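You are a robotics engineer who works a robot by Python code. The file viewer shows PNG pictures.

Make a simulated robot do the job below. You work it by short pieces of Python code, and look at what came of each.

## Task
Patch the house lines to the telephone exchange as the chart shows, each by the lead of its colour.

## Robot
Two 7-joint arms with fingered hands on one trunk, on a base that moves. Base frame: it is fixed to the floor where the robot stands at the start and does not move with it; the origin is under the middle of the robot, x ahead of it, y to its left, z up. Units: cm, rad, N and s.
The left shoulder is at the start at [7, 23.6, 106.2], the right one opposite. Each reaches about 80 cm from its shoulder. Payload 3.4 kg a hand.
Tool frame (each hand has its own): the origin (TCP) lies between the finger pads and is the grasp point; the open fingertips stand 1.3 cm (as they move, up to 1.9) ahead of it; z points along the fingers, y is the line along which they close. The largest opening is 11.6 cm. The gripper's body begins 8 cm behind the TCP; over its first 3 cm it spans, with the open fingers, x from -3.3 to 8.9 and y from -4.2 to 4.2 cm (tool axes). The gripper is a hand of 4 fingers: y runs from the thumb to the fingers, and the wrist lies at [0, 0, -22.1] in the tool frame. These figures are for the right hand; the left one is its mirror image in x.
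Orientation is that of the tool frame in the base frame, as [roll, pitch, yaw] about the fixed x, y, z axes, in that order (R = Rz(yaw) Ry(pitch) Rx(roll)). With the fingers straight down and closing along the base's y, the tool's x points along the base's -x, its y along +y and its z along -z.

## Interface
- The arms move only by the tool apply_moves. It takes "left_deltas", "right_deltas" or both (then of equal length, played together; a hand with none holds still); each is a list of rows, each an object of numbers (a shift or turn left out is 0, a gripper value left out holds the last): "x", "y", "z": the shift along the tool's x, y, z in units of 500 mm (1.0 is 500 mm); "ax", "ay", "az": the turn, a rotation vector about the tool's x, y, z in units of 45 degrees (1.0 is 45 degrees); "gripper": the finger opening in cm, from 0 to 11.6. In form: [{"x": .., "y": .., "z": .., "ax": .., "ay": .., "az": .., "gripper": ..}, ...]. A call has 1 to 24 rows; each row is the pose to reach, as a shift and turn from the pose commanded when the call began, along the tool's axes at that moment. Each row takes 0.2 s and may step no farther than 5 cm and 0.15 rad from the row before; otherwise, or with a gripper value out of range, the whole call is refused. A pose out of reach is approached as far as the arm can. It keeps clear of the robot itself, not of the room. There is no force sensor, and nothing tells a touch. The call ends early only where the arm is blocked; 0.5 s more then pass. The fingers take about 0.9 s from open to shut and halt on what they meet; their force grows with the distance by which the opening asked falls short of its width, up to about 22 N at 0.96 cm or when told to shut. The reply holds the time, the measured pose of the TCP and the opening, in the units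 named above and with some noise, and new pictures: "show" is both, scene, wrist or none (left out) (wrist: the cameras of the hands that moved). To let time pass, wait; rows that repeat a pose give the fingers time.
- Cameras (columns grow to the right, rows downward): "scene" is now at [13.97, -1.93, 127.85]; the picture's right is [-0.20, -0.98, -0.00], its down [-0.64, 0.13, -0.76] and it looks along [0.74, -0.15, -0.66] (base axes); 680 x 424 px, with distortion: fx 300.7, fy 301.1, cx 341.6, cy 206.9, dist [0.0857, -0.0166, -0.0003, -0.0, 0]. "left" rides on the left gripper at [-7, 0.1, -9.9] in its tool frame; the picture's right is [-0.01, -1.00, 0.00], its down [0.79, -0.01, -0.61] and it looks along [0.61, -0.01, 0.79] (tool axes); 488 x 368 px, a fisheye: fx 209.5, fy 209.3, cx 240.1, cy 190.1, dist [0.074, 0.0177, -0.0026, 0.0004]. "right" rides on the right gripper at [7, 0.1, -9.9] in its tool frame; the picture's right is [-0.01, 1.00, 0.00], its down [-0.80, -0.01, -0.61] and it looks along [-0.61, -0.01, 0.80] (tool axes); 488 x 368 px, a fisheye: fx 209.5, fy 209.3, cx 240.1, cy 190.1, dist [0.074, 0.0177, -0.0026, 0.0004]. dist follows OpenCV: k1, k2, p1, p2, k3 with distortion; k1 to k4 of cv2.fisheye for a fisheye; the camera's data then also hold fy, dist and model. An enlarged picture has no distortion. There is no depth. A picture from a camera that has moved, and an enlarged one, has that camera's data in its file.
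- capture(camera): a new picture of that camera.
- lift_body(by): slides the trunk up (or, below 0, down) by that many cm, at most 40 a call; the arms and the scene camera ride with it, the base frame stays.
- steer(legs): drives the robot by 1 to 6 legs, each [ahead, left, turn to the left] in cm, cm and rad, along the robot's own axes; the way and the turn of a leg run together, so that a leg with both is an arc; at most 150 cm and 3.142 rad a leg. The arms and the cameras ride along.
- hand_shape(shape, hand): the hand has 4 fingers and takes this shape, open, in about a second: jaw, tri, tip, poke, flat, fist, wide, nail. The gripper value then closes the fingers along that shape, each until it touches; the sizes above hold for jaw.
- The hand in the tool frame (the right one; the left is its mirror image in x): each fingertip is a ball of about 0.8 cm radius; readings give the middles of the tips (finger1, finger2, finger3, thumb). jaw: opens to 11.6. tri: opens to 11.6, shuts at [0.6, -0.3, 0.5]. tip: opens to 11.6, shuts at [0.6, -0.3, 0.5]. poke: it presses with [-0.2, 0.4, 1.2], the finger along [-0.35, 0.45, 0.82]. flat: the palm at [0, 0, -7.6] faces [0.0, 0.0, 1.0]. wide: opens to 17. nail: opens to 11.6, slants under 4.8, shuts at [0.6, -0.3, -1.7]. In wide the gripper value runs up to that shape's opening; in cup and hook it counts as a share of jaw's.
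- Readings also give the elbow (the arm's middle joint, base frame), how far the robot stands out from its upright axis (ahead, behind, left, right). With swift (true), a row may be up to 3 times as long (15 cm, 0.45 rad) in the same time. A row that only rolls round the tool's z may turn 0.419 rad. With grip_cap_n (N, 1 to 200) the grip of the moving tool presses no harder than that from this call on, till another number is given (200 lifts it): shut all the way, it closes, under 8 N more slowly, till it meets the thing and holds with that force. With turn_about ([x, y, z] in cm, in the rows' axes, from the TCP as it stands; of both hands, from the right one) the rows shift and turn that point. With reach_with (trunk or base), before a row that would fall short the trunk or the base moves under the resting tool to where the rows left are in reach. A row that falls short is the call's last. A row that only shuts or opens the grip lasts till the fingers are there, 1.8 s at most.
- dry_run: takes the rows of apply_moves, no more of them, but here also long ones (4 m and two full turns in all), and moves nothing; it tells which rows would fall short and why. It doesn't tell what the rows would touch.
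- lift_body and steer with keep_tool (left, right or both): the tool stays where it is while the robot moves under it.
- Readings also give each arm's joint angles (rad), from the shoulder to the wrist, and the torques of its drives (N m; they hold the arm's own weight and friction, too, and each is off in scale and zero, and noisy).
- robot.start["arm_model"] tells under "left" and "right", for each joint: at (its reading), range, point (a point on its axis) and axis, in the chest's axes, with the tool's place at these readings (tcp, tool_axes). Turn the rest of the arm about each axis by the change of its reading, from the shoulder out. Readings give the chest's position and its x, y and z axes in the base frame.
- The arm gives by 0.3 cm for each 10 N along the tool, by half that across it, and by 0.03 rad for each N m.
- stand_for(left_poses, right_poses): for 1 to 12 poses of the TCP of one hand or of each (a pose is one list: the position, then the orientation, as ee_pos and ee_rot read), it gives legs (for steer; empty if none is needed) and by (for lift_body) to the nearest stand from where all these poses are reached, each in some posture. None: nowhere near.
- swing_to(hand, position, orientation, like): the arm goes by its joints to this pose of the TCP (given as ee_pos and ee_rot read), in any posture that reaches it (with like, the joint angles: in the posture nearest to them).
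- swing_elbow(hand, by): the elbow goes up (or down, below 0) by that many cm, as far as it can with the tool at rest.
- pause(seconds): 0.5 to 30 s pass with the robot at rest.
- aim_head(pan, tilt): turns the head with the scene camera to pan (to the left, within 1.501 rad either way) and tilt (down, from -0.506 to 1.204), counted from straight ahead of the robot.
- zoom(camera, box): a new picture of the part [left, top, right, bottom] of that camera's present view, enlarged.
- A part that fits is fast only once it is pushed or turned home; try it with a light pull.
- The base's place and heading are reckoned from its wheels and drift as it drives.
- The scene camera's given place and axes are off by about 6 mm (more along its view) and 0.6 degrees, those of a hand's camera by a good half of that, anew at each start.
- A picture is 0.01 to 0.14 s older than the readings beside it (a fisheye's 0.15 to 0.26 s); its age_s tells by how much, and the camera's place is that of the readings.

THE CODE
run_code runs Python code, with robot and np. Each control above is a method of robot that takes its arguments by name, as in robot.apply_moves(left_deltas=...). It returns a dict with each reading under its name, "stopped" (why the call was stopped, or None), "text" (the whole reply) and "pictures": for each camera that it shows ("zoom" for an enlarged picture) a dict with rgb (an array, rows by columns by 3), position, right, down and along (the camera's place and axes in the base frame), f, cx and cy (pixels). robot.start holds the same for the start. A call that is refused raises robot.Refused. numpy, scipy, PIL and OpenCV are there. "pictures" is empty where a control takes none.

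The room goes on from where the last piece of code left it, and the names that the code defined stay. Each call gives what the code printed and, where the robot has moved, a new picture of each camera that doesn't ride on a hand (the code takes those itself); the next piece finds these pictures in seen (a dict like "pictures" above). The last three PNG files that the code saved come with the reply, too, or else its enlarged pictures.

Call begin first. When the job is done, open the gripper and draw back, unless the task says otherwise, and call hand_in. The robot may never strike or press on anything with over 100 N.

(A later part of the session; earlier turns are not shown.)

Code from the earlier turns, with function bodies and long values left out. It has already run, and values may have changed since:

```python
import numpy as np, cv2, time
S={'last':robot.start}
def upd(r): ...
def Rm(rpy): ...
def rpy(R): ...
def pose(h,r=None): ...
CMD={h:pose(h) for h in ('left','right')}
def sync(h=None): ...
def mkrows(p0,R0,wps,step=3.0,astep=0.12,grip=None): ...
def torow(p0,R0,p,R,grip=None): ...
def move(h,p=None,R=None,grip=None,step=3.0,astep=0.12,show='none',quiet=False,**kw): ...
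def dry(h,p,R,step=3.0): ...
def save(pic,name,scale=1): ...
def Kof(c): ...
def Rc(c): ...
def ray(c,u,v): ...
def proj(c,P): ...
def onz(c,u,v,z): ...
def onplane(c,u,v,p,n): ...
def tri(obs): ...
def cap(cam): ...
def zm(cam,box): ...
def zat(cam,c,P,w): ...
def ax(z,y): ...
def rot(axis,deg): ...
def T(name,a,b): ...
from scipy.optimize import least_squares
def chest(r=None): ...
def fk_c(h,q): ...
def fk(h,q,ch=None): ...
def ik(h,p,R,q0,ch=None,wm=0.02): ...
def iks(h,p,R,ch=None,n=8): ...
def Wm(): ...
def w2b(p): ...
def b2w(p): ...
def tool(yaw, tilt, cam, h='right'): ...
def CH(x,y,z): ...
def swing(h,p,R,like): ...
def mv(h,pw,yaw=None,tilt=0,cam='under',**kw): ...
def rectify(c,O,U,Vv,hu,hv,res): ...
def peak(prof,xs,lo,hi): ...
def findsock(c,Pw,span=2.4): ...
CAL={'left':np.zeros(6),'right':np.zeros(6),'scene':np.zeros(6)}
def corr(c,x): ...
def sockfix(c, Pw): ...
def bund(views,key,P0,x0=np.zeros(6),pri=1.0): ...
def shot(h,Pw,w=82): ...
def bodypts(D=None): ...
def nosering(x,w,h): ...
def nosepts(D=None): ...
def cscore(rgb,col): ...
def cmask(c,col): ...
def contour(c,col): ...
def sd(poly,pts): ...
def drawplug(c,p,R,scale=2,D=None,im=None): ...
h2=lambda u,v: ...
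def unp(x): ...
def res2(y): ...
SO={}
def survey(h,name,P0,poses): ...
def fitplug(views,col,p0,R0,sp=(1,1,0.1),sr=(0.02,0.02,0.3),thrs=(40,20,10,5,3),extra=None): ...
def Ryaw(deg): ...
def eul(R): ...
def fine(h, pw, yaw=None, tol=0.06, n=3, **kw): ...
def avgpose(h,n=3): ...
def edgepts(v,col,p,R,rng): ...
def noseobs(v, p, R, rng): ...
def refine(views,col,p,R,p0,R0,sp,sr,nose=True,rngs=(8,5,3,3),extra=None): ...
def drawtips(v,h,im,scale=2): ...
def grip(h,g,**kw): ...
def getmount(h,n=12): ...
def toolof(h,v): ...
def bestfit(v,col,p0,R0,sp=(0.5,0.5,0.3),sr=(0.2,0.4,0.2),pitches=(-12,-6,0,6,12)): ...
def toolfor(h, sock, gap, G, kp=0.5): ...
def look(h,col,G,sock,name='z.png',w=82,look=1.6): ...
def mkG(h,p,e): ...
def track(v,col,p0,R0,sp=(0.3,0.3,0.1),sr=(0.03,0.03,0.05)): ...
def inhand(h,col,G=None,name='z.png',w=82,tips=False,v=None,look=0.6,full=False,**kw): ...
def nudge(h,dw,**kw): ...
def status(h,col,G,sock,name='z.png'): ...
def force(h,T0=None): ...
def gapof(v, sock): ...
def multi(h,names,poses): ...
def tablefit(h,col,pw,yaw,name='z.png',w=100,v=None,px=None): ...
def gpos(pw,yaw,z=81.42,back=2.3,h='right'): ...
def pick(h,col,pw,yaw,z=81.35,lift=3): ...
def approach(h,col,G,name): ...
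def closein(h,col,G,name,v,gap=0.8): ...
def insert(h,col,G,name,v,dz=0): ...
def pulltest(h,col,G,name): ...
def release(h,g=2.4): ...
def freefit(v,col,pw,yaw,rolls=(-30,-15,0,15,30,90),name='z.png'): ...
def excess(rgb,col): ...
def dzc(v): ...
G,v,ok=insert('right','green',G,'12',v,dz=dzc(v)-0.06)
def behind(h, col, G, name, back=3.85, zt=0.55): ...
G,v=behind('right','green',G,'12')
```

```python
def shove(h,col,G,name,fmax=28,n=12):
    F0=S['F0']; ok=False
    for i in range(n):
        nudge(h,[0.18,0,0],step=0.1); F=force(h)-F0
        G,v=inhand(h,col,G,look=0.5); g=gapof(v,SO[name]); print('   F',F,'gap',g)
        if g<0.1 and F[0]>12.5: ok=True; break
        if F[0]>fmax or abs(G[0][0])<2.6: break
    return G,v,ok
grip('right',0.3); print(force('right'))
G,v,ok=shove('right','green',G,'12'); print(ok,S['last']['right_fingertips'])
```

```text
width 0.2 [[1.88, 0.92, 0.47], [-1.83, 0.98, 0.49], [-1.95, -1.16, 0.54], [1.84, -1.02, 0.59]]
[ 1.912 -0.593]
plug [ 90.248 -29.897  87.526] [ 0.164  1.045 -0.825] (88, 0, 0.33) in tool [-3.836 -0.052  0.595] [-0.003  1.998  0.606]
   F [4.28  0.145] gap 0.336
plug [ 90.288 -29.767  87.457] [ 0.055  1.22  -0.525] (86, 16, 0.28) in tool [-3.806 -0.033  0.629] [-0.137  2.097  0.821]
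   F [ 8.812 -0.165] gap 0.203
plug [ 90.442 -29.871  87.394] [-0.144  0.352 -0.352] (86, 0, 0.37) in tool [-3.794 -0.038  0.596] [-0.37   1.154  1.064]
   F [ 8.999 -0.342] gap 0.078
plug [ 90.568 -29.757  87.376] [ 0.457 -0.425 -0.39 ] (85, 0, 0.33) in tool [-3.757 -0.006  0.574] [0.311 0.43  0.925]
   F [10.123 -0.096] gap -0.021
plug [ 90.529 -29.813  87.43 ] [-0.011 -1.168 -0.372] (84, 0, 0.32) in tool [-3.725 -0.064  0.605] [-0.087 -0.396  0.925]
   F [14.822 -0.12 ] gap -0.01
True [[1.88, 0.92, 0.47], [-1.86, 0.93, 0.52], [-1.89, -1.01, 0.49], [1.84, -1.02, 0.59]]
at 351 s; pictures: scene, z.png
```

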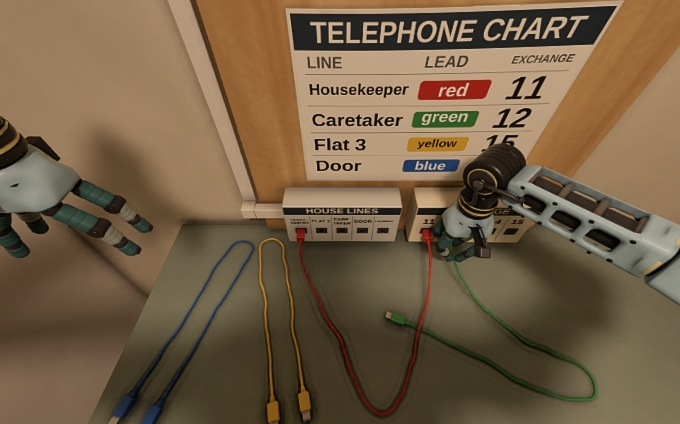

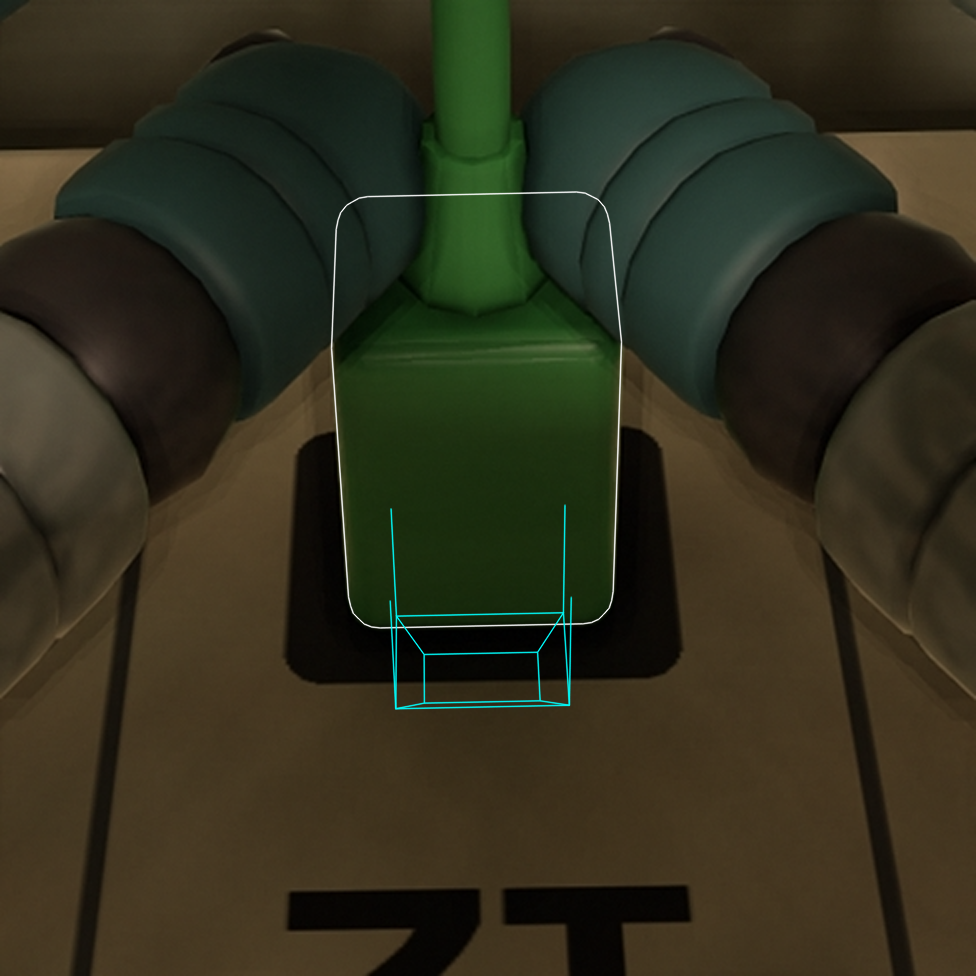

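```python
G,v,g=pulltest('right','green',G,'12')
release('right',2.2)
v=shot('right',SO['12']+[0,2.3,0],120); save(v,'z0.png',1.5)
mv('right',[76,-24,94],50)
mv('right',[74,-21,89],75,grip=3.0)
v=shot('right',[75,-17.5,80.7],150); save(v,'z.png',2); save(v['full'],'r.png',1.5)
```

```text
plug [ 90.552 -29.914  87.429] [ 0.009 -1.907 -0.265] (86, 0, 0.28) in tool [-3.905 -0.007  0.6  ] [-0.139 -0.761  1.06 ]
pull [-3.748 -0.497] gap -0.051
rest [2.621 0.271]
width 2.05 [[1.85, 1.91, 0.59], [-1.84, 1.91, 0.51], [-1.85, -1.84, 0.54], [1.96, -1.9, 0.6]]
[[1.85, 1.91, 0.59], [-1.84, 1.91, 0.51], [-1.85, -1.84, 0.54], [1.96, -1.9, 0.6]]
right [ 76.096 -24.117  94.08 ] err [ 0.096 -0.117  0.08 ] q [ 1.04  0.97 -1.18  2.2  -1.85  1.69  1.86] g 2.05 
right [ 74.157 -21.184  88.99 ] err [ 0.157 -0.184 -0.01 ] q [ 0.98  0.88 -1.31  2.2  -1.99  1.62  1.52] g 2.8
at 366 s; pictures: scene, z0.png, z.png, r.png
```

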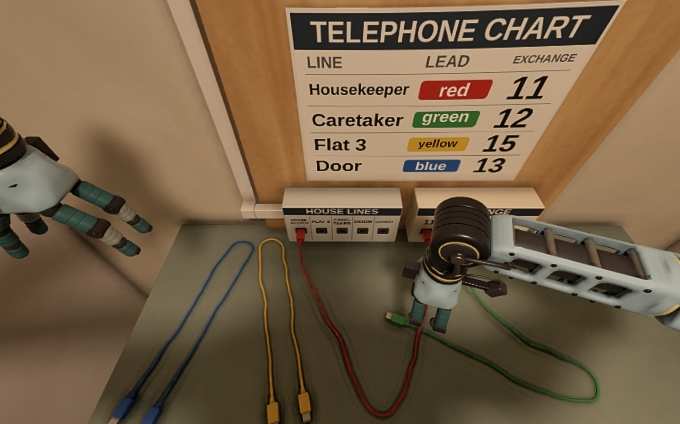

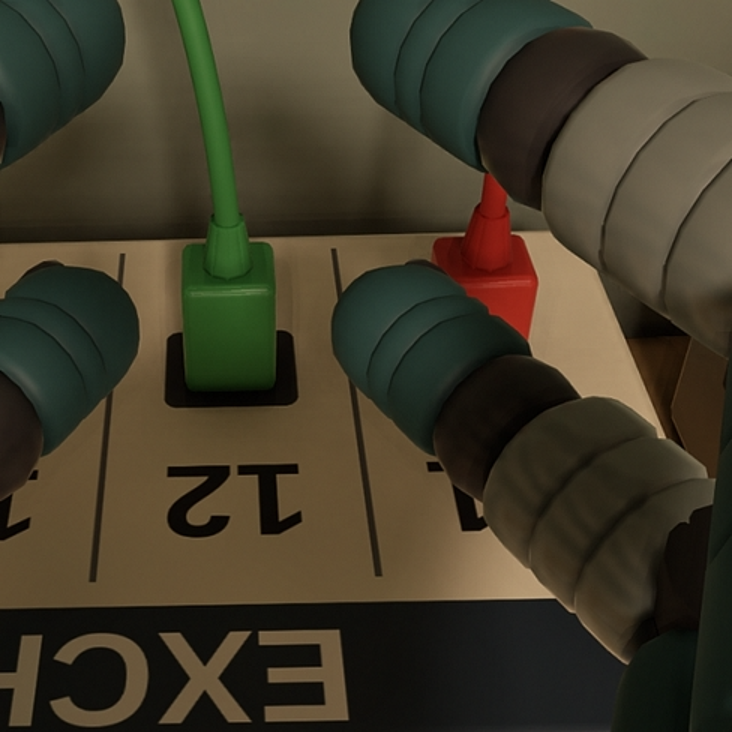

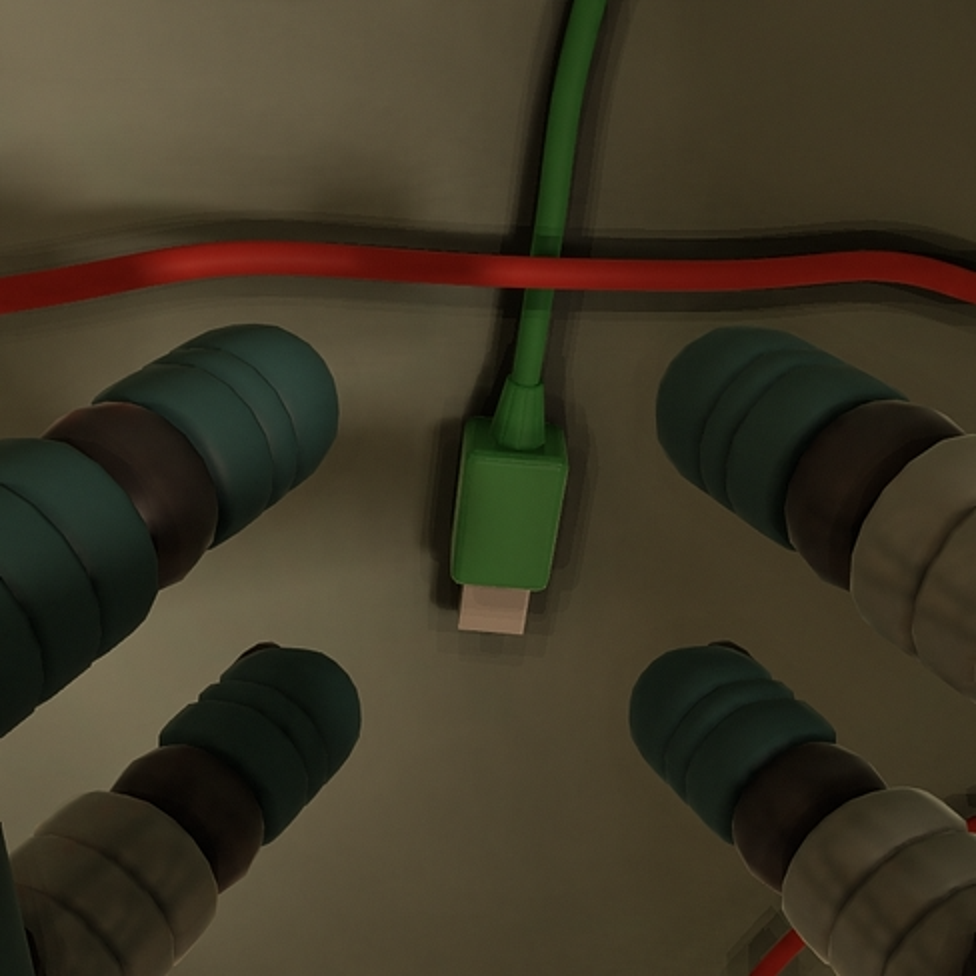

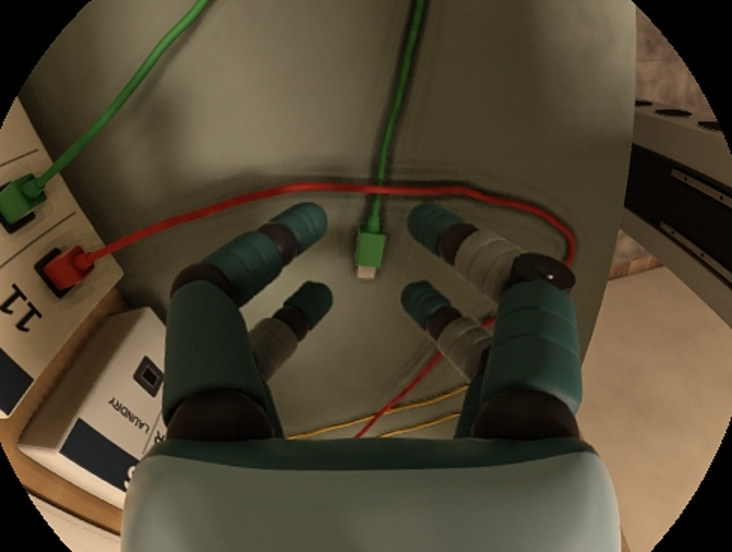

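```python
pw,yaw,v=tablefit('right','green',[75,-17.5,80.7],69,v=v,px=(510,505),name='z0.png')
mv('right',gpos(pw,yaw,84,0.4),yaw,step=1.5)
pw,yaw,v=tablefit('right','green',pw,yaw,name='z0.png')
mv('right',gpos(pw,yaw,81.55,0.4),yaw,step=0.8)
mv('right',gpos(pw,yaw,81.55,2.3),yaw,step=0.5)
pw,yaw,v=tablefit('right','green',pw,yaw,name='z0.png'); save(v['full'],'r.png',1.5)
```

```text
plug [ 74.623 -17.585  80.68 ] [ 1.976  1.4   68.7  ] (120, 34, 0.44)
right [ 74.488 -18.046  84.01 ] err [ 0.057 -0.106  0.01 ] q [ 0.9   0.75 -1.38  2.06 -2.12  1.55  1.64] g 2.81 
plug [ 74.707 -17.509  80.658] [ 0.266  1.265 68.003] (120, 35, 0.33)
right [ 74.694 -17.895  81.7  ] err [ 0.184 -0.034  0.15 ] q [ 0.87  0.74 -1.4   2.01 -2.16  1.5   1.63] g 2.81 
right [ 73.934 -19.649  81.72 ] err [ 0.135 -0.026  0.17 ] q [ 0.86  0.8  -1.4   2.06 -2.17  1.48  1.63] g 2.81 
plug [ 74.758 -17.614  80.637] [ 0.166 -0.094 67.989] (119, 31, 0.3)
at 371 s; pictures: scene, z0.png, r.png
```

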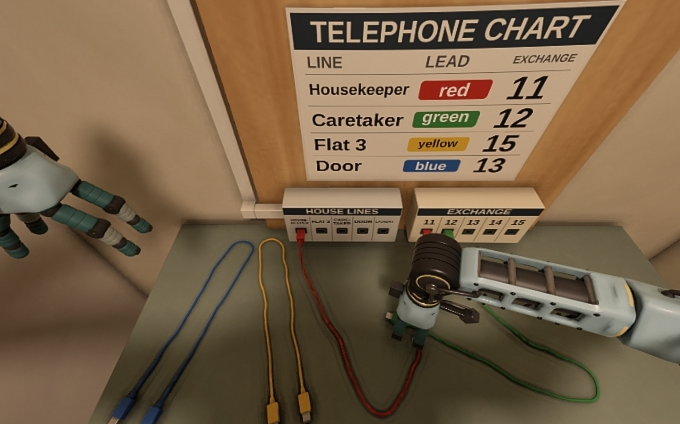

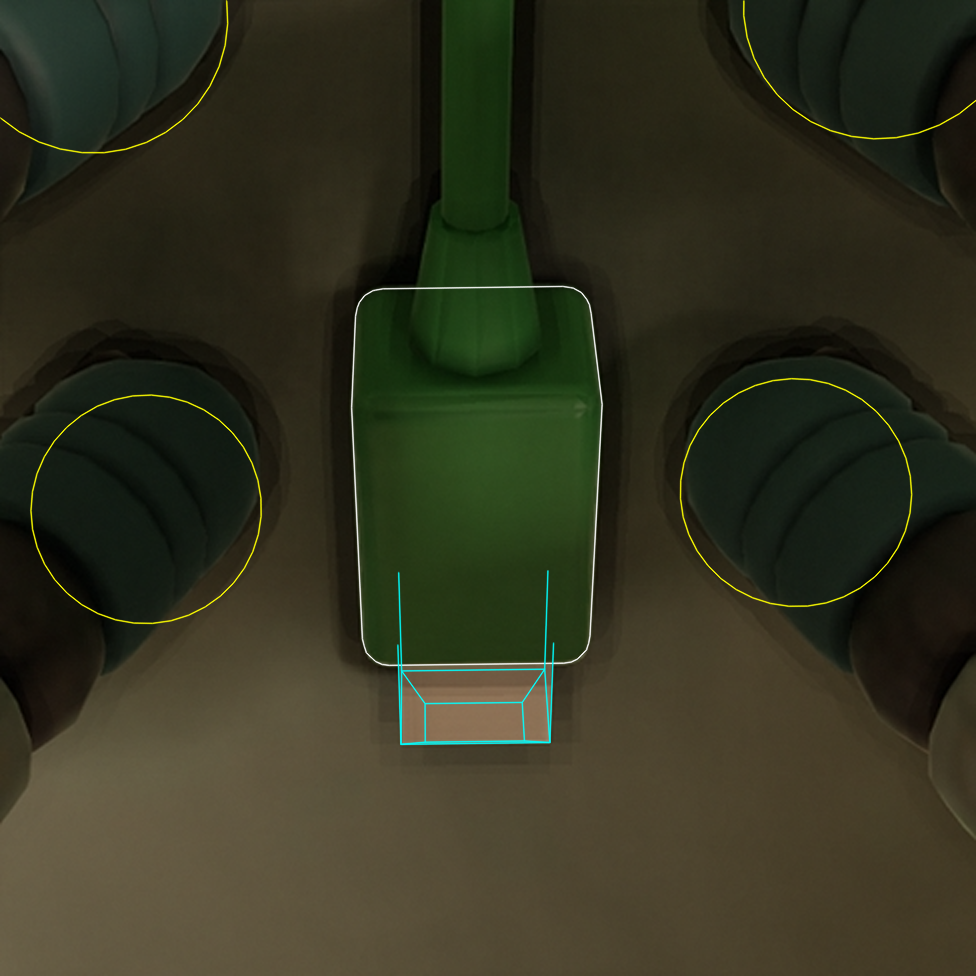

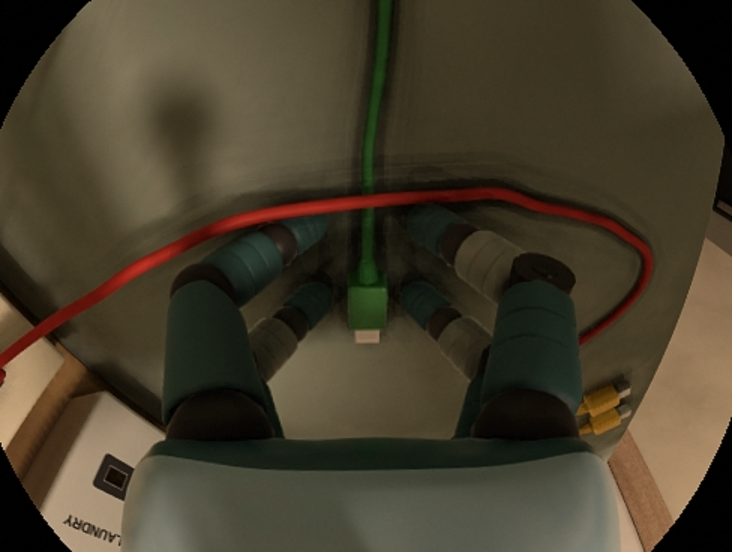

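```python
G,v=pick('right','green',pw,yaw,z=81.15,lift=0.6)
mv('right',[77,-12,82.3],60,step=1.2)
mv('right',[80,-7,87.5],20,step=1.2)
G,v=approach('right','green',G,'CT')
G,v=closein('right','green',G,'CT',v); save(v['full'],'r.png',1.5)
```

```text
right at [ 73.923 -19.61   81.517] err [0.073 0.118 0.367] eul [ 179.909    0.    -112.242] g 3.12
width 2.06 [[1.86, 1.98, 0.56], [-1.88, 1.89, 0.5], [-1.89, -1.91, 0.45], [1.86, -1.93, 0.54]]
width 1.0 [[1.95, 0.8, 0.27], [-1.92, 1.49, 0.52], [-1.92, -1.32, 0.47], [1.92, -0.92, 0.29]]
plug [ 74.707 -17.458  80.984] [ 0.355  1.716 67.226] (115, 30, 0.47) in tool [-2.422  0.046  0.823] [ 0.415  1.711 -0.528]
right [ 77.077 -12.141  82.22 ] err [ 0.077 -0.141 -0.08 ] q [ 0.92  0.51 -1.4   1.83 -2.16  1.56  1.8 ] g 0.99 
right [80.072 -6.98  87.56 ] err [0.072 0.02  0.06 ] q [ 0.94  0.29 -1.24  1.68 -2.16  1.74  2.46] g 0.99 
plug [85.581 -6.508 87.79 ] [ 0.22   1.391 -0.135] (119, 30, 0.55) in tool [-2.475  0.046  0.88 ] [ 0.691  2.47  -0.294]
plug [87.478 -6.43  87.84 ] [-0.525  1.975 -0.424] (118, 30, 0.47) in tool [-2.462  0.046  0.882] [0.617 3.288 0.016]
tip [90.077 -6.449 87.751] socket here [91.88  -6.345 87.477] w,h,score 1.374 0.985 0.88 tip-socket [-1.803 -0.104  0.274]
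plug [88.594 -6.437 87.462] [-0.32   2.365  0.026] (116, 30, 0.48) in tool [-2.444  0.055  0.871] [0.747 3.854 0.416]
tip [91.192 -6.436 87.354] socket here [91.88  -6.448 87.328] w,h,score 1.37 1.125 0.68 tip-socket [-0.688  0.012  0.026]
at 393 s; pictures: scene, z1.png, z.png, r.png
```

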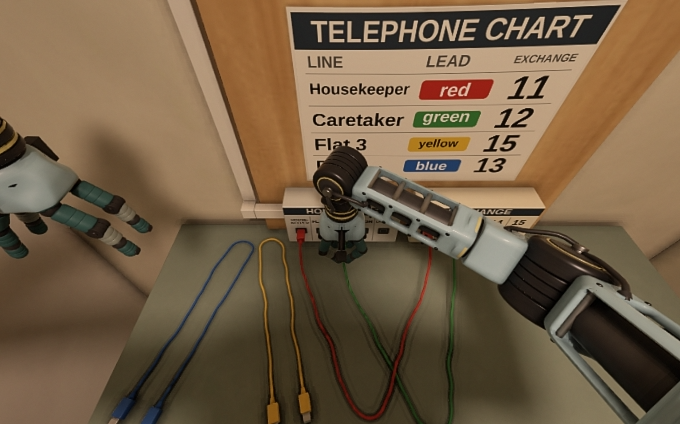

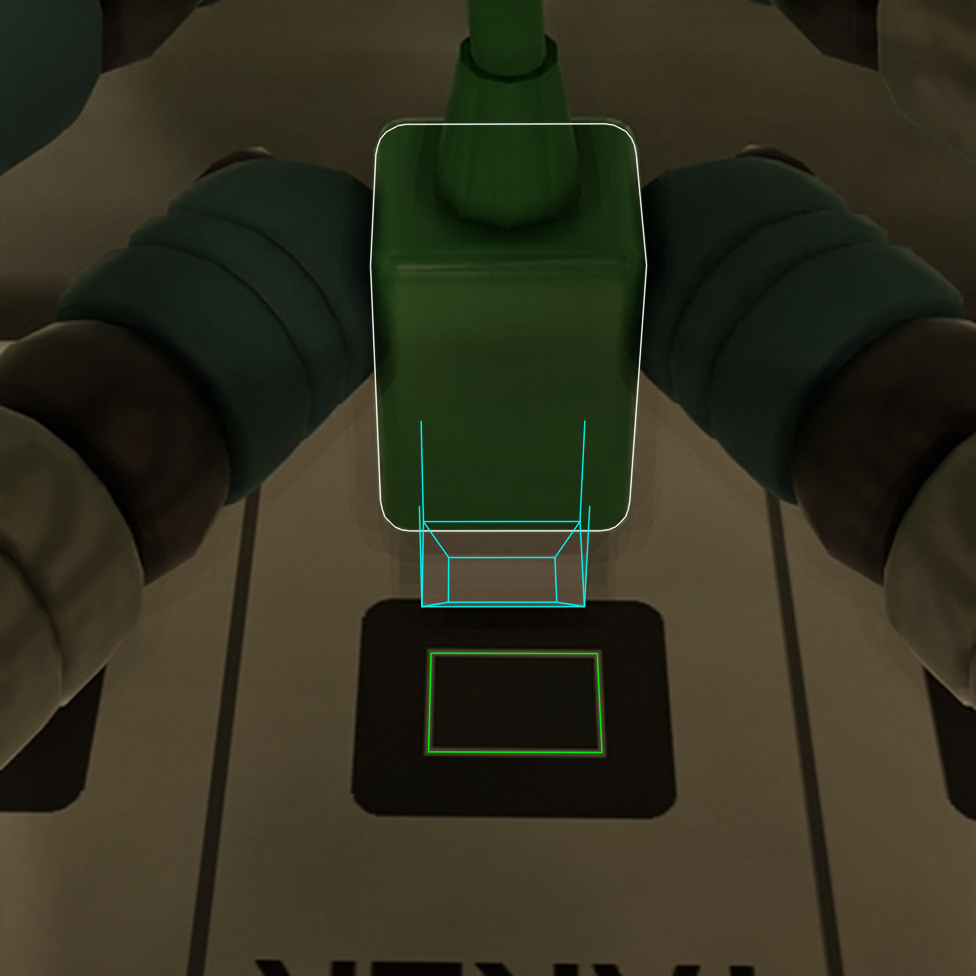

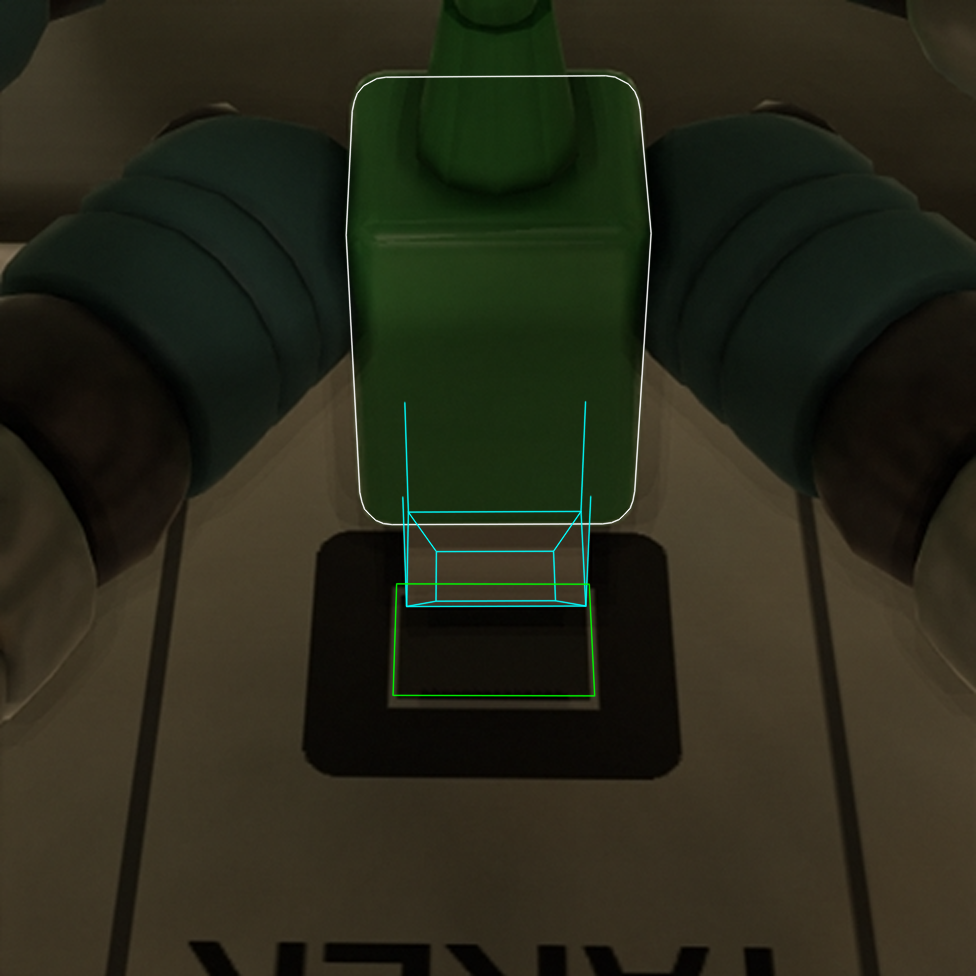

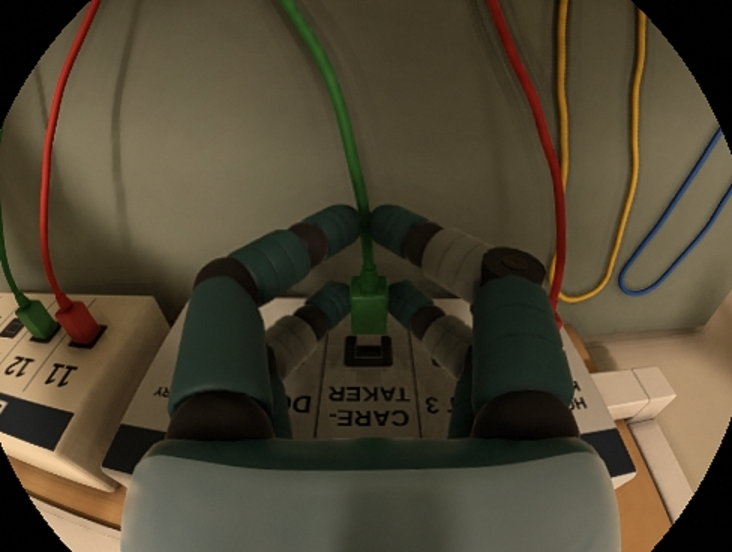

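```python
def insert(h,col,G,name,v,dz=0):
    C=b2w(v['sock']['C']); d=C-v['tip']; F0=force(h); S['F0']=F0; x0=abs(G[0][0]); print('F0',F0)
    nudge(h,[d[0]-0.45,np.clip(d[1],-.15,.15),np.clip(d[2],-.15,.15)+dz],step=0.2)
    nudge(h,[0.95,0,0],step=0.2); F=force(h)-F0; print('0.5 in',F)
    if F[0]>8: return status(h,col,G,SO[name])+(False,)
    ok=False
    for i in range(12):
        nudge(h,[0.22 if i<3 else 0.16,0,0],step=0.1); F=force(h)-F0
        G,v=inhand(h,col,G,look=1.2); g=gapof(v,SO[name]); print('   F',F,'gap',g)
        if g<0.1 and F[0]>12.5: ok=True; break
        if F[0]>18 or x0-abs(G[0][0])>0.33: break
    v['gap']=g
    return G,v,ok
def finish(h,col,G,name):
    F=force(h)-S['F0']; nudge(h,[-max(F[0]-1,0)/25,0,0],step=0.15)
    grip(h,2.3); upd(robot.pause(seconds=1.0))
    G,v=inhand(h,col,G,look=0.5,name='z0.png'); print('gap',gapof(v,SO[name]))
    G,v=behind(h,col,G,name); grip(h,0.3)
    return shove(h,col,G,name)
G,v,ok=insert('right','green',G,'CT',v,dz=dzc(v)); print(ok)
if not ok and v.get('gap',9)<0.6: G,v,ok=finish('right','green',G,'CT')
if ok: G,v,g=pulltest('right','green',G,'CT')
```

```text
F0 [ 0.339 -0.336]
0.5 in [2.264 0.547]
plug [89.882 -6.424 87.53 ] [-0.128  1.164 -0.42 ] (119, 9, 0.49) in tool [-2.402  0.046  0.899] [ 0.913  2.471 -0.028]
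   F [4.163 0.895] gap 0.756
plug [89.973 -6.426 87.565] [ 0.083  0.38  -0.718] (120, 4, 0.49) in tool [-2.399  0.04   0.901] [ 1.178  1.615 -0.303]
   F [4.853 0.771] gap 0.551
plug [90.195 -6.475 87.519] [ 0.13  -0.087 -0.071] (120, 1, 0.52) in tool [-2.37   0.049  0.906] [1.143 1.079 0.161]
   F [ 8.807 -0.15 ] gap 0.443
plug [90.216 -6.457 87.497] [ 0.148 -2.774 -0.471] (120, 18, 0.55) in tool [-2.353  0.034  0.948] [ 1.17  -1.656 -0.3  ]
   F [11.199  1.657] gap 0.378
plug [90.252 -6.413 87.539] [ 0.145 -0.032 -0.667] (119, 16, 0.5) in tool [-2.304  0.038  0.896] [ 1.18   1.035 -0.463]
   F [13.403  1.093] gap 0.339
plug [90.33  -6.44  87.539] [ 0.152  0.505 -0.928] (116, 16, 0.47) in tool [-2.251  0.034  0.882] [ 1.166  1.615 -0.728]
   F [15.269  1.806] gap 0.335
plug [90.498 -6.37  87.521] [-0.055  0.084 -1.133] (115, 0, 0.48) in tool [-2.242  0.033  0.911] [ 0.885  1.266 -0.888]
   F [11.06   0.982] gap -0.018
plug [90.511 -6.376 87.476] [-0.059 -0.237 -0.666] (116, 0, 0.51) in tool [-2.229  0.039  0.91 ] [ 0.885  0.905 -0.455]
   F [12.538  0.828] gap -0.034
True
plug [90.656 -6.352 87.339] [-0.004 -1.139 -0.271] (117, 0, 0.51) in tool [-2.403  0.04   0.944] [0.987 0.307 0.117]
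pull [-4.888 -0.642] gap -0.035
rest [1.811 0.173]
at 413 s; pictures: scene, z.png
```

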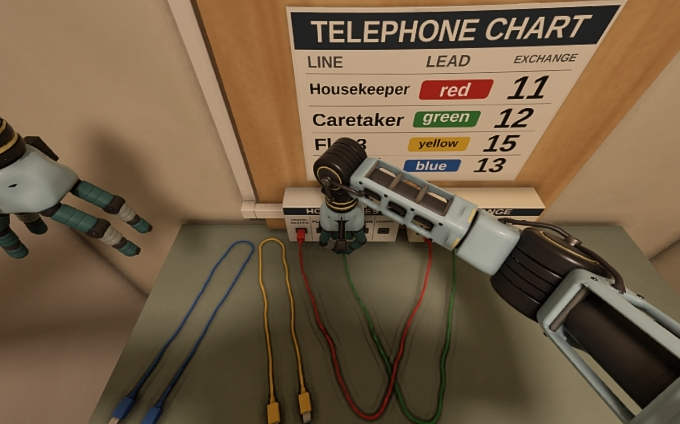

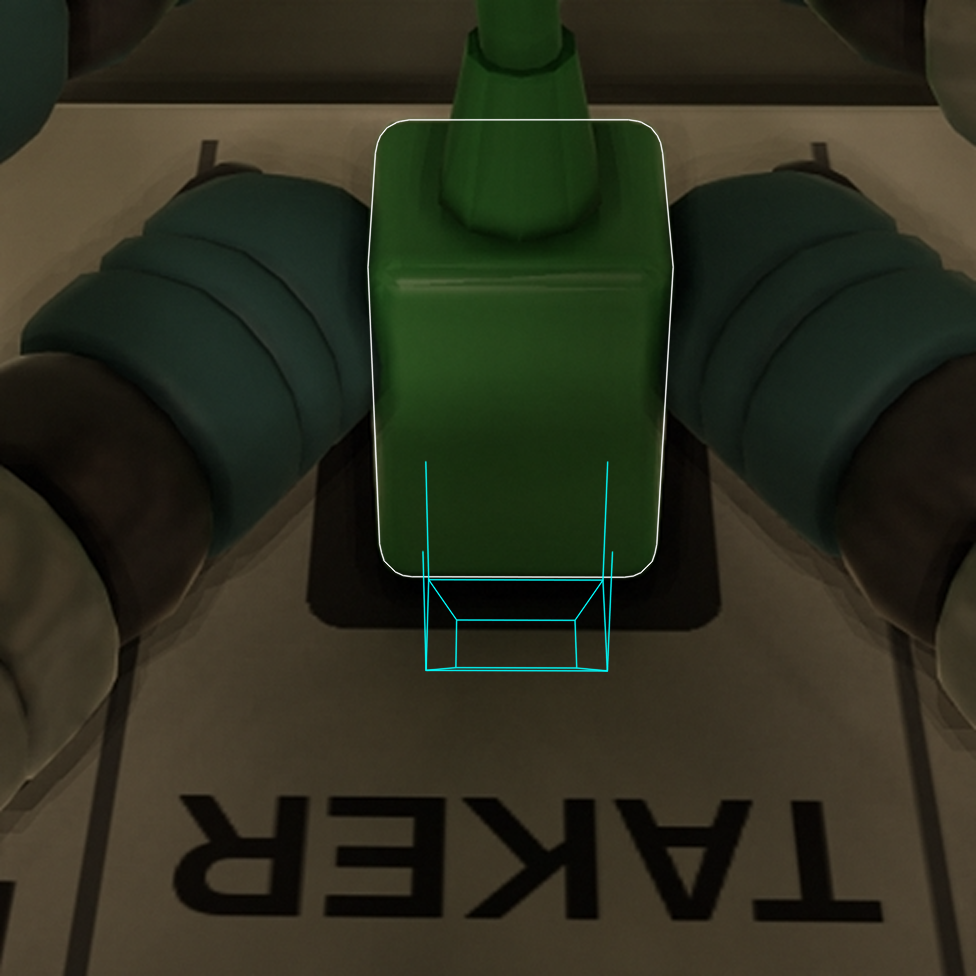

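```python
release('right',2.5)
v=shot('right',SO['CT'],120); save(v,'z0.png',1.5)
mv('right',[78,-20,102],20); mv('right',[72,-50,104],20)
mv('left',[80,0,98],-15,grip=5)
getmount('left',8)
VL=[]
for pw_,yaw_,tilt_ in [([85,-11,97],0,0),([85,-11,92.5],0,0),([80,-11,94],0,0),([84,-5,93],-30,0),([83,-16,93],10,0),([80,-11,93],0,20),([84,-3,94],-55,8),([85,-11,100],-10,0)]:
    mv('left',pw_,yaw_,tilt_); u=shot('left',SO['DO'],100)
    try:
        f=sockfix(u,SO['DO']); print('   ',b2w(f['C']),round(f['w'],3),round(f['h'],3),round(f['sc'],2)); u['fd']=f
        if f['sc']>0.7: VL.append(u)
    except Exception as e: print('fail')
save(np.hstack([u['fd']['im'][::2,::2] for u in VL]),'z1.png')
xl=bund(VL,'fd',w2b(SO['DO']))
```

```text
width 2.52 [[1.93, 2.08, 0.44], [-1.94, 2.08, 0.55], [-1.9, -2.12, 0.5], [1.92, -2.09, 0.49]]
[[1.93, 2.08, 0.44], [-1.94, 2.08, 0.55], [-1.9, -2.12, 0.5], [1.92, -2.09, 0.49]]
right [ 78.177 -20.071 102.21 ] err [ 0.177 -0.071  0.21 ] q [ 1.35  0.8  -1.24  2.09 -1.62  1.8   2.48] g 2.52 
right [ 72.138 -50.125 104.1  ] err [ 0.138 -0.125  0.1  ] q [ 1.24  1.81 -1.12  2.1  -1.44  1.65  1.55] g 2.52 
left [80.1   -0.083 98.04 ] err [ 0.1   -0.083  0.04 ] q [ 1.59  0.53 -1.61  1.88 -1.57  1.54  2.66] g 4.98 
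(array([-6.959,  0.136, -9.835]), array([[-0.01 ,  0.794,  0.608],
       [-1.   , -0.006, -0.007],
       [-0.002, -0.608,  0.794]])) [0.    0.    0.003]
left [ 84.968 -10.946  97.07 ] err [-0.032  0.054  0.07 ] q [ 1.56  0.09 -1.61  1.35 -1.58  1.53  2.84] g 4.98 
    [ 91.86  -11.161  87.844] 1.319 0.953 0.82
left [ 85.111 -10.971  92.67 ] err [0.111 0.029 0.17 ] q [ 1.49  0.08 -1.66  1.33 -1.63  1.46  2.83] g 4.98 
    [ 91.86  -11.127  87.804] 1.323 0.952 0.82
left [ 80.187 -10.968  93.95 ] err [ 0.187  0.032 -0.05 ] q [ 1.52  0.14 -1.66  1.57 -1.63  1.48  3.  ] g 4.98 
    [ 91.86  -11.129  87.814] 1.324 0.953 0.83
left [84.082 -5.165 93.07 ] err [ 0.082 -0.165  0.07 ] q [ 1.51  0.31 -1.67  1.58 -1.64  1.45  2.32] g 4.98 
    [ 91.86  -11.224  87.699] 1.341 0.959 0.86
left [ 83.196 -15.975  92.97 ] err [ 0.196  0.025 -0.03 ] q [ 1.27 -0.09 -1.39  1.23 -1.92  1.66  3.02] g 4.99 
    [ 91.86  -11.351  87.714] 1.316 0.95 0.81
left [ 79.945 -11.063  93.07 ] err [-0.055 -0.063  0.07 ] q [ 1.01  0.14 -1.32  1.83 -2.45  1.82  3.02] g 4.99 
    [ 91.86  -11.116  87.676] 1.333 0.96 0.86
left [84.095 -3.063 93.94 ] err [ 0.095 -0.063 -0.06 ] q [ 1.13  0.44 -1.23  1.77 -1.98  1.64  1.82] g 4.99 
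    [ 91.86  -11.067  87.758] 1.341 0.955 0.85
left [ 85.004 -11.103  99.93 ] err [ 0.004 -0.103 -0.07 ] q [ 1.34  0.05 -1.25  1.35 -1.87  1.81  2.62] g 4.99 
    [ 91.86  -11.134  88.017] 1.322 0.953 0.81
cal [ 0.08  -0.189 -0.062] [ 0.192 -0.189 -0.207] P [ 91.939 -11.16   87.328] sd [0.124 0.156 0.16  0.005 0.005 0.004 0.048 0.062 0.177]
[[ 0.024  0.001  0.017]
 [-0.02  -0.048 -0.014]
 [-0.045 -0.041 -0.046]
 [ 0.057  0.078 -0.007]
 [ 0.021  0.094  0.05 ]
 [-0.002 -0.044  0.003]
 [-0.019 -0.017  0.004]
 [-0.016 -0.022 -0.007]]
at 448 s; pictures: scene, z0.png, z1.png
```

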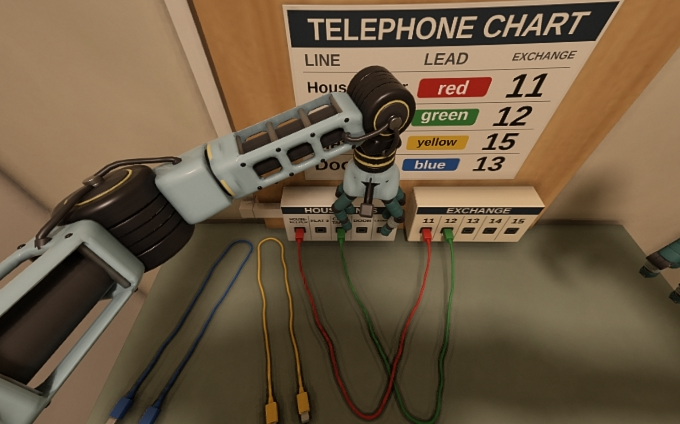

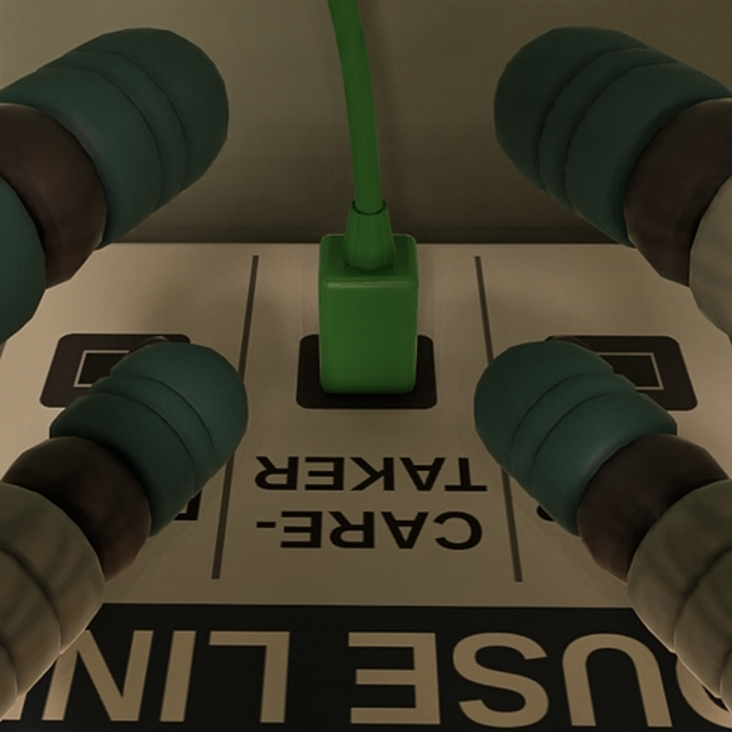

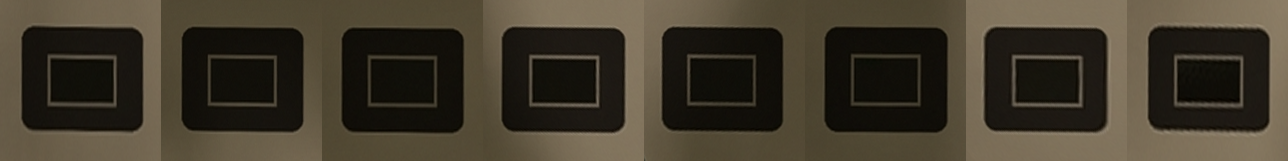

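```python
for u in VL:
    f=u['fd']; u['cor']=proj(u,[f['C']+w2b([0,a*f['w']/2,b*f['h']/2]) for a,b in((1,1),(1,-1),(-1,-1),(-1,1))])
def res3(y):
    o=[]
    for u in VL:
        c=corr(u['raw'],y[:6]); oo,d=ray(c,*u['fd']['uv']); e=(y[6:9]-oo); e=e-d*(e@d); o+=list(e/0.05)
        Q=np.array([b2w(onplane(c,*q,y[6:9],w2b([1,0,0]))) for q in u['cor']])
        o+=[((Q[0,1]+Q[1,1]-Q[2,1]-Q[3,1])/2-1.36)/0.012,((Q[0,2]-Q[1,2]-Q[2,2]+Q[3,2])/2-0.975)/0.012]
    return np.r_[o,y[:3]/0.3,y[3:6]/0.006,(y[8]-87.5)/0.07]
s=least_squares(res3,xl); yl=s.x; print(yl[:3],np.degrees(yl[3:6]),b2w(yl[6:9])); print(s.fun[:-7].reshape(-1,5))
CAL['left']=yl[:6].copy(); SO['DOl']=b2w(yl[6:9])
multi('left',{'F3':[92.0,-1.9,87.5]},[([85,-1.9,97],0),([85,-1.9,92.5],0),([80,-1.9,94],0),([84,3,93],-30)])
mv('left',[72,2,95],-90,grip=3.0); mv('left',[65,1,90],-178)
v=shot('left',[61,2.5,80.7],150); save(v,'z.png',2); save(v['full'],'r.png',1.5)
```

```text
[ 0.032 -0.175 -0.238] [-0.03   0.009 -0.271] [ 91.962 -11.125  87.485]
[[ 0.621  0.039  0.449 -0.479  0.246]
 [-0.185 -0.765 -0.102 -0.086  0.188]
 [-1.06  -0.933 -1.115 -0.786 -0.251]
 [ 1.11   1.869 -0.375  0.607  0.504]
 [ 0.543  1.547  1.047 -0.76  -0.192]
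 [ 0.21  -1.021  0.544 -0.281  0.135]
 [-0.57  -0.254 -0.145  0.056  0.012]
 [-0.336 -0.516 -0.148 -0.222  0.299]]
left [85.091 -1.969 97.07 ] err [ 0.091 -0.069  0.07 ] q [ 1.24  0.36 -1.23  1.62 -1.88  1.79  2.74] g 4.99 
   F3 [92.    -1.877 87.613] 1.349 0.972
left [85.242 -1.964 92.7  ] err [ 0.242 -0.064  0.2  ] q [ 1.18  0.36 -1.28  1.6  -1.94  1.71  2.72] g 4.99 
   F3 [92.    -1.922 87.508] 1.349 0.972
left [80.214 -1.931 93.97 ] err [ 0.214 -0.031 -0.03 ] q [ 1.15  0.43 -1.27  1.83 -1.92  1.76  2.88] g 4.99 
   F3 [92.    -1.956 87.545] 1.346 0.967
left [84.006  2.887 93.08 ] err [ 0.006 -0.113  0.08 ] q [ 1.18  0.55 -1.3   1.75 -1.89  1.68  2.18] g 4.99 
   F3 [92.    -1.93  87.515] 1.358 0.973
F3 [92.019 -1.921 87.522] [0.06, 0.02, 0.03, 0.02]
left [72.094  1.915 94.87 ] err [ 0.094 -0.085 -0.13 ] q [ 1.2   0.66 -1.36  2.22 -1.82  1.72  1.51] g 2.88 
left [65.113  0.97  90.   ] err [ 0.113 -0.03   0.   ] q [ 1.21  0.63 -1.63  2.37 -1.97  1.59  0.21] g 2.88
at 462 s; pictures: scene, z.png, r.png
```

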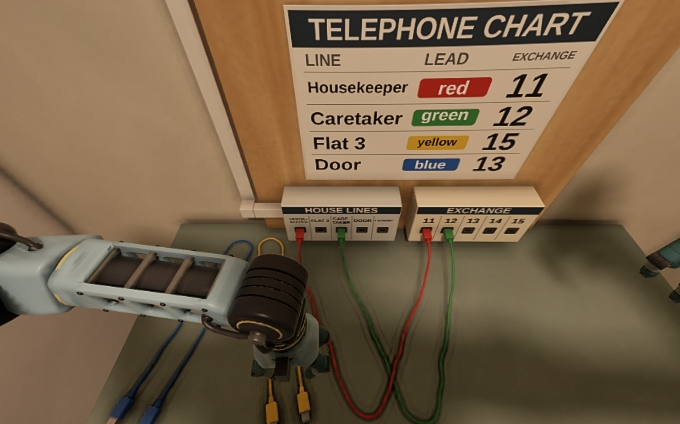

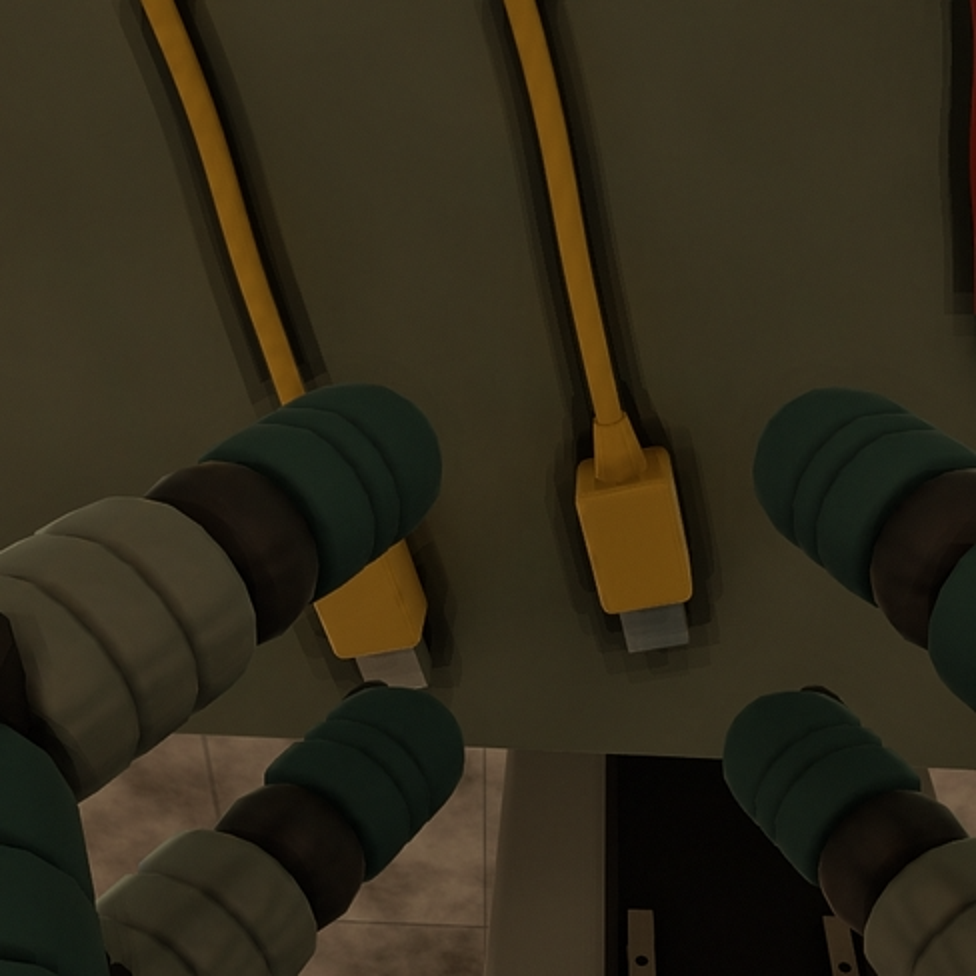

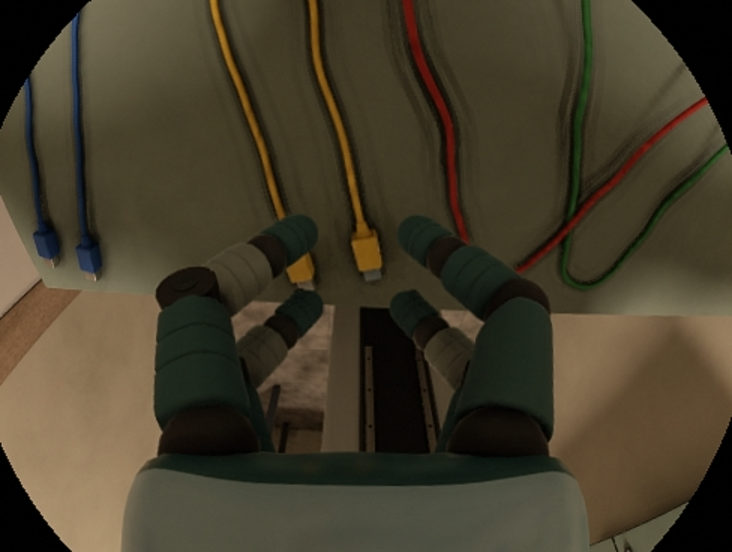

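```python
pw,yaw,v=tablefit('left','yellow',[61,0,80.7],-168,v=v,px=(634,533),name='z0.png')
mv('left',gpos(pw,yaw,83.5,h='left'),yaw,step=1.5)
pw,yaw,v=tablefit('left','yellow',pw,yaw,name='z1.png')
mv('left',gpos(pw,yaw,81.7,h='left'),yaw,step=0.7)
pw,yaw,v=tablefit('left','yellow',pw,yaw,name='z.png')
```

```text
plug [60.774  0.238 80.691] [  -1.268    1.382 -165.729] (120, 33, 0.35)
left [63.093  0.77  83.54 ] err [ 0.089 -0.035  0.04 ] q [ 1.09  0.61 -1.77  2.31 -2.19  1.51  0.44] g 2.88 
plug [60.867  0.112 80.627] [   0.074    0.709 -165.424] (120, 33, 0.36)
left [63.228  0.723 81.74 ] err [0.135 0.032 0.04 ] q [ 1.06  0.6  -1.79  2.27 -2.22  1.48  0.43] g 2.88 
plug [60.816  0.187 80.657] [  -0.045    0.314 -165.373] (120, 27, 0.38)
at 465 s; pictures: scene, z0.png, z1.png, z.png
```

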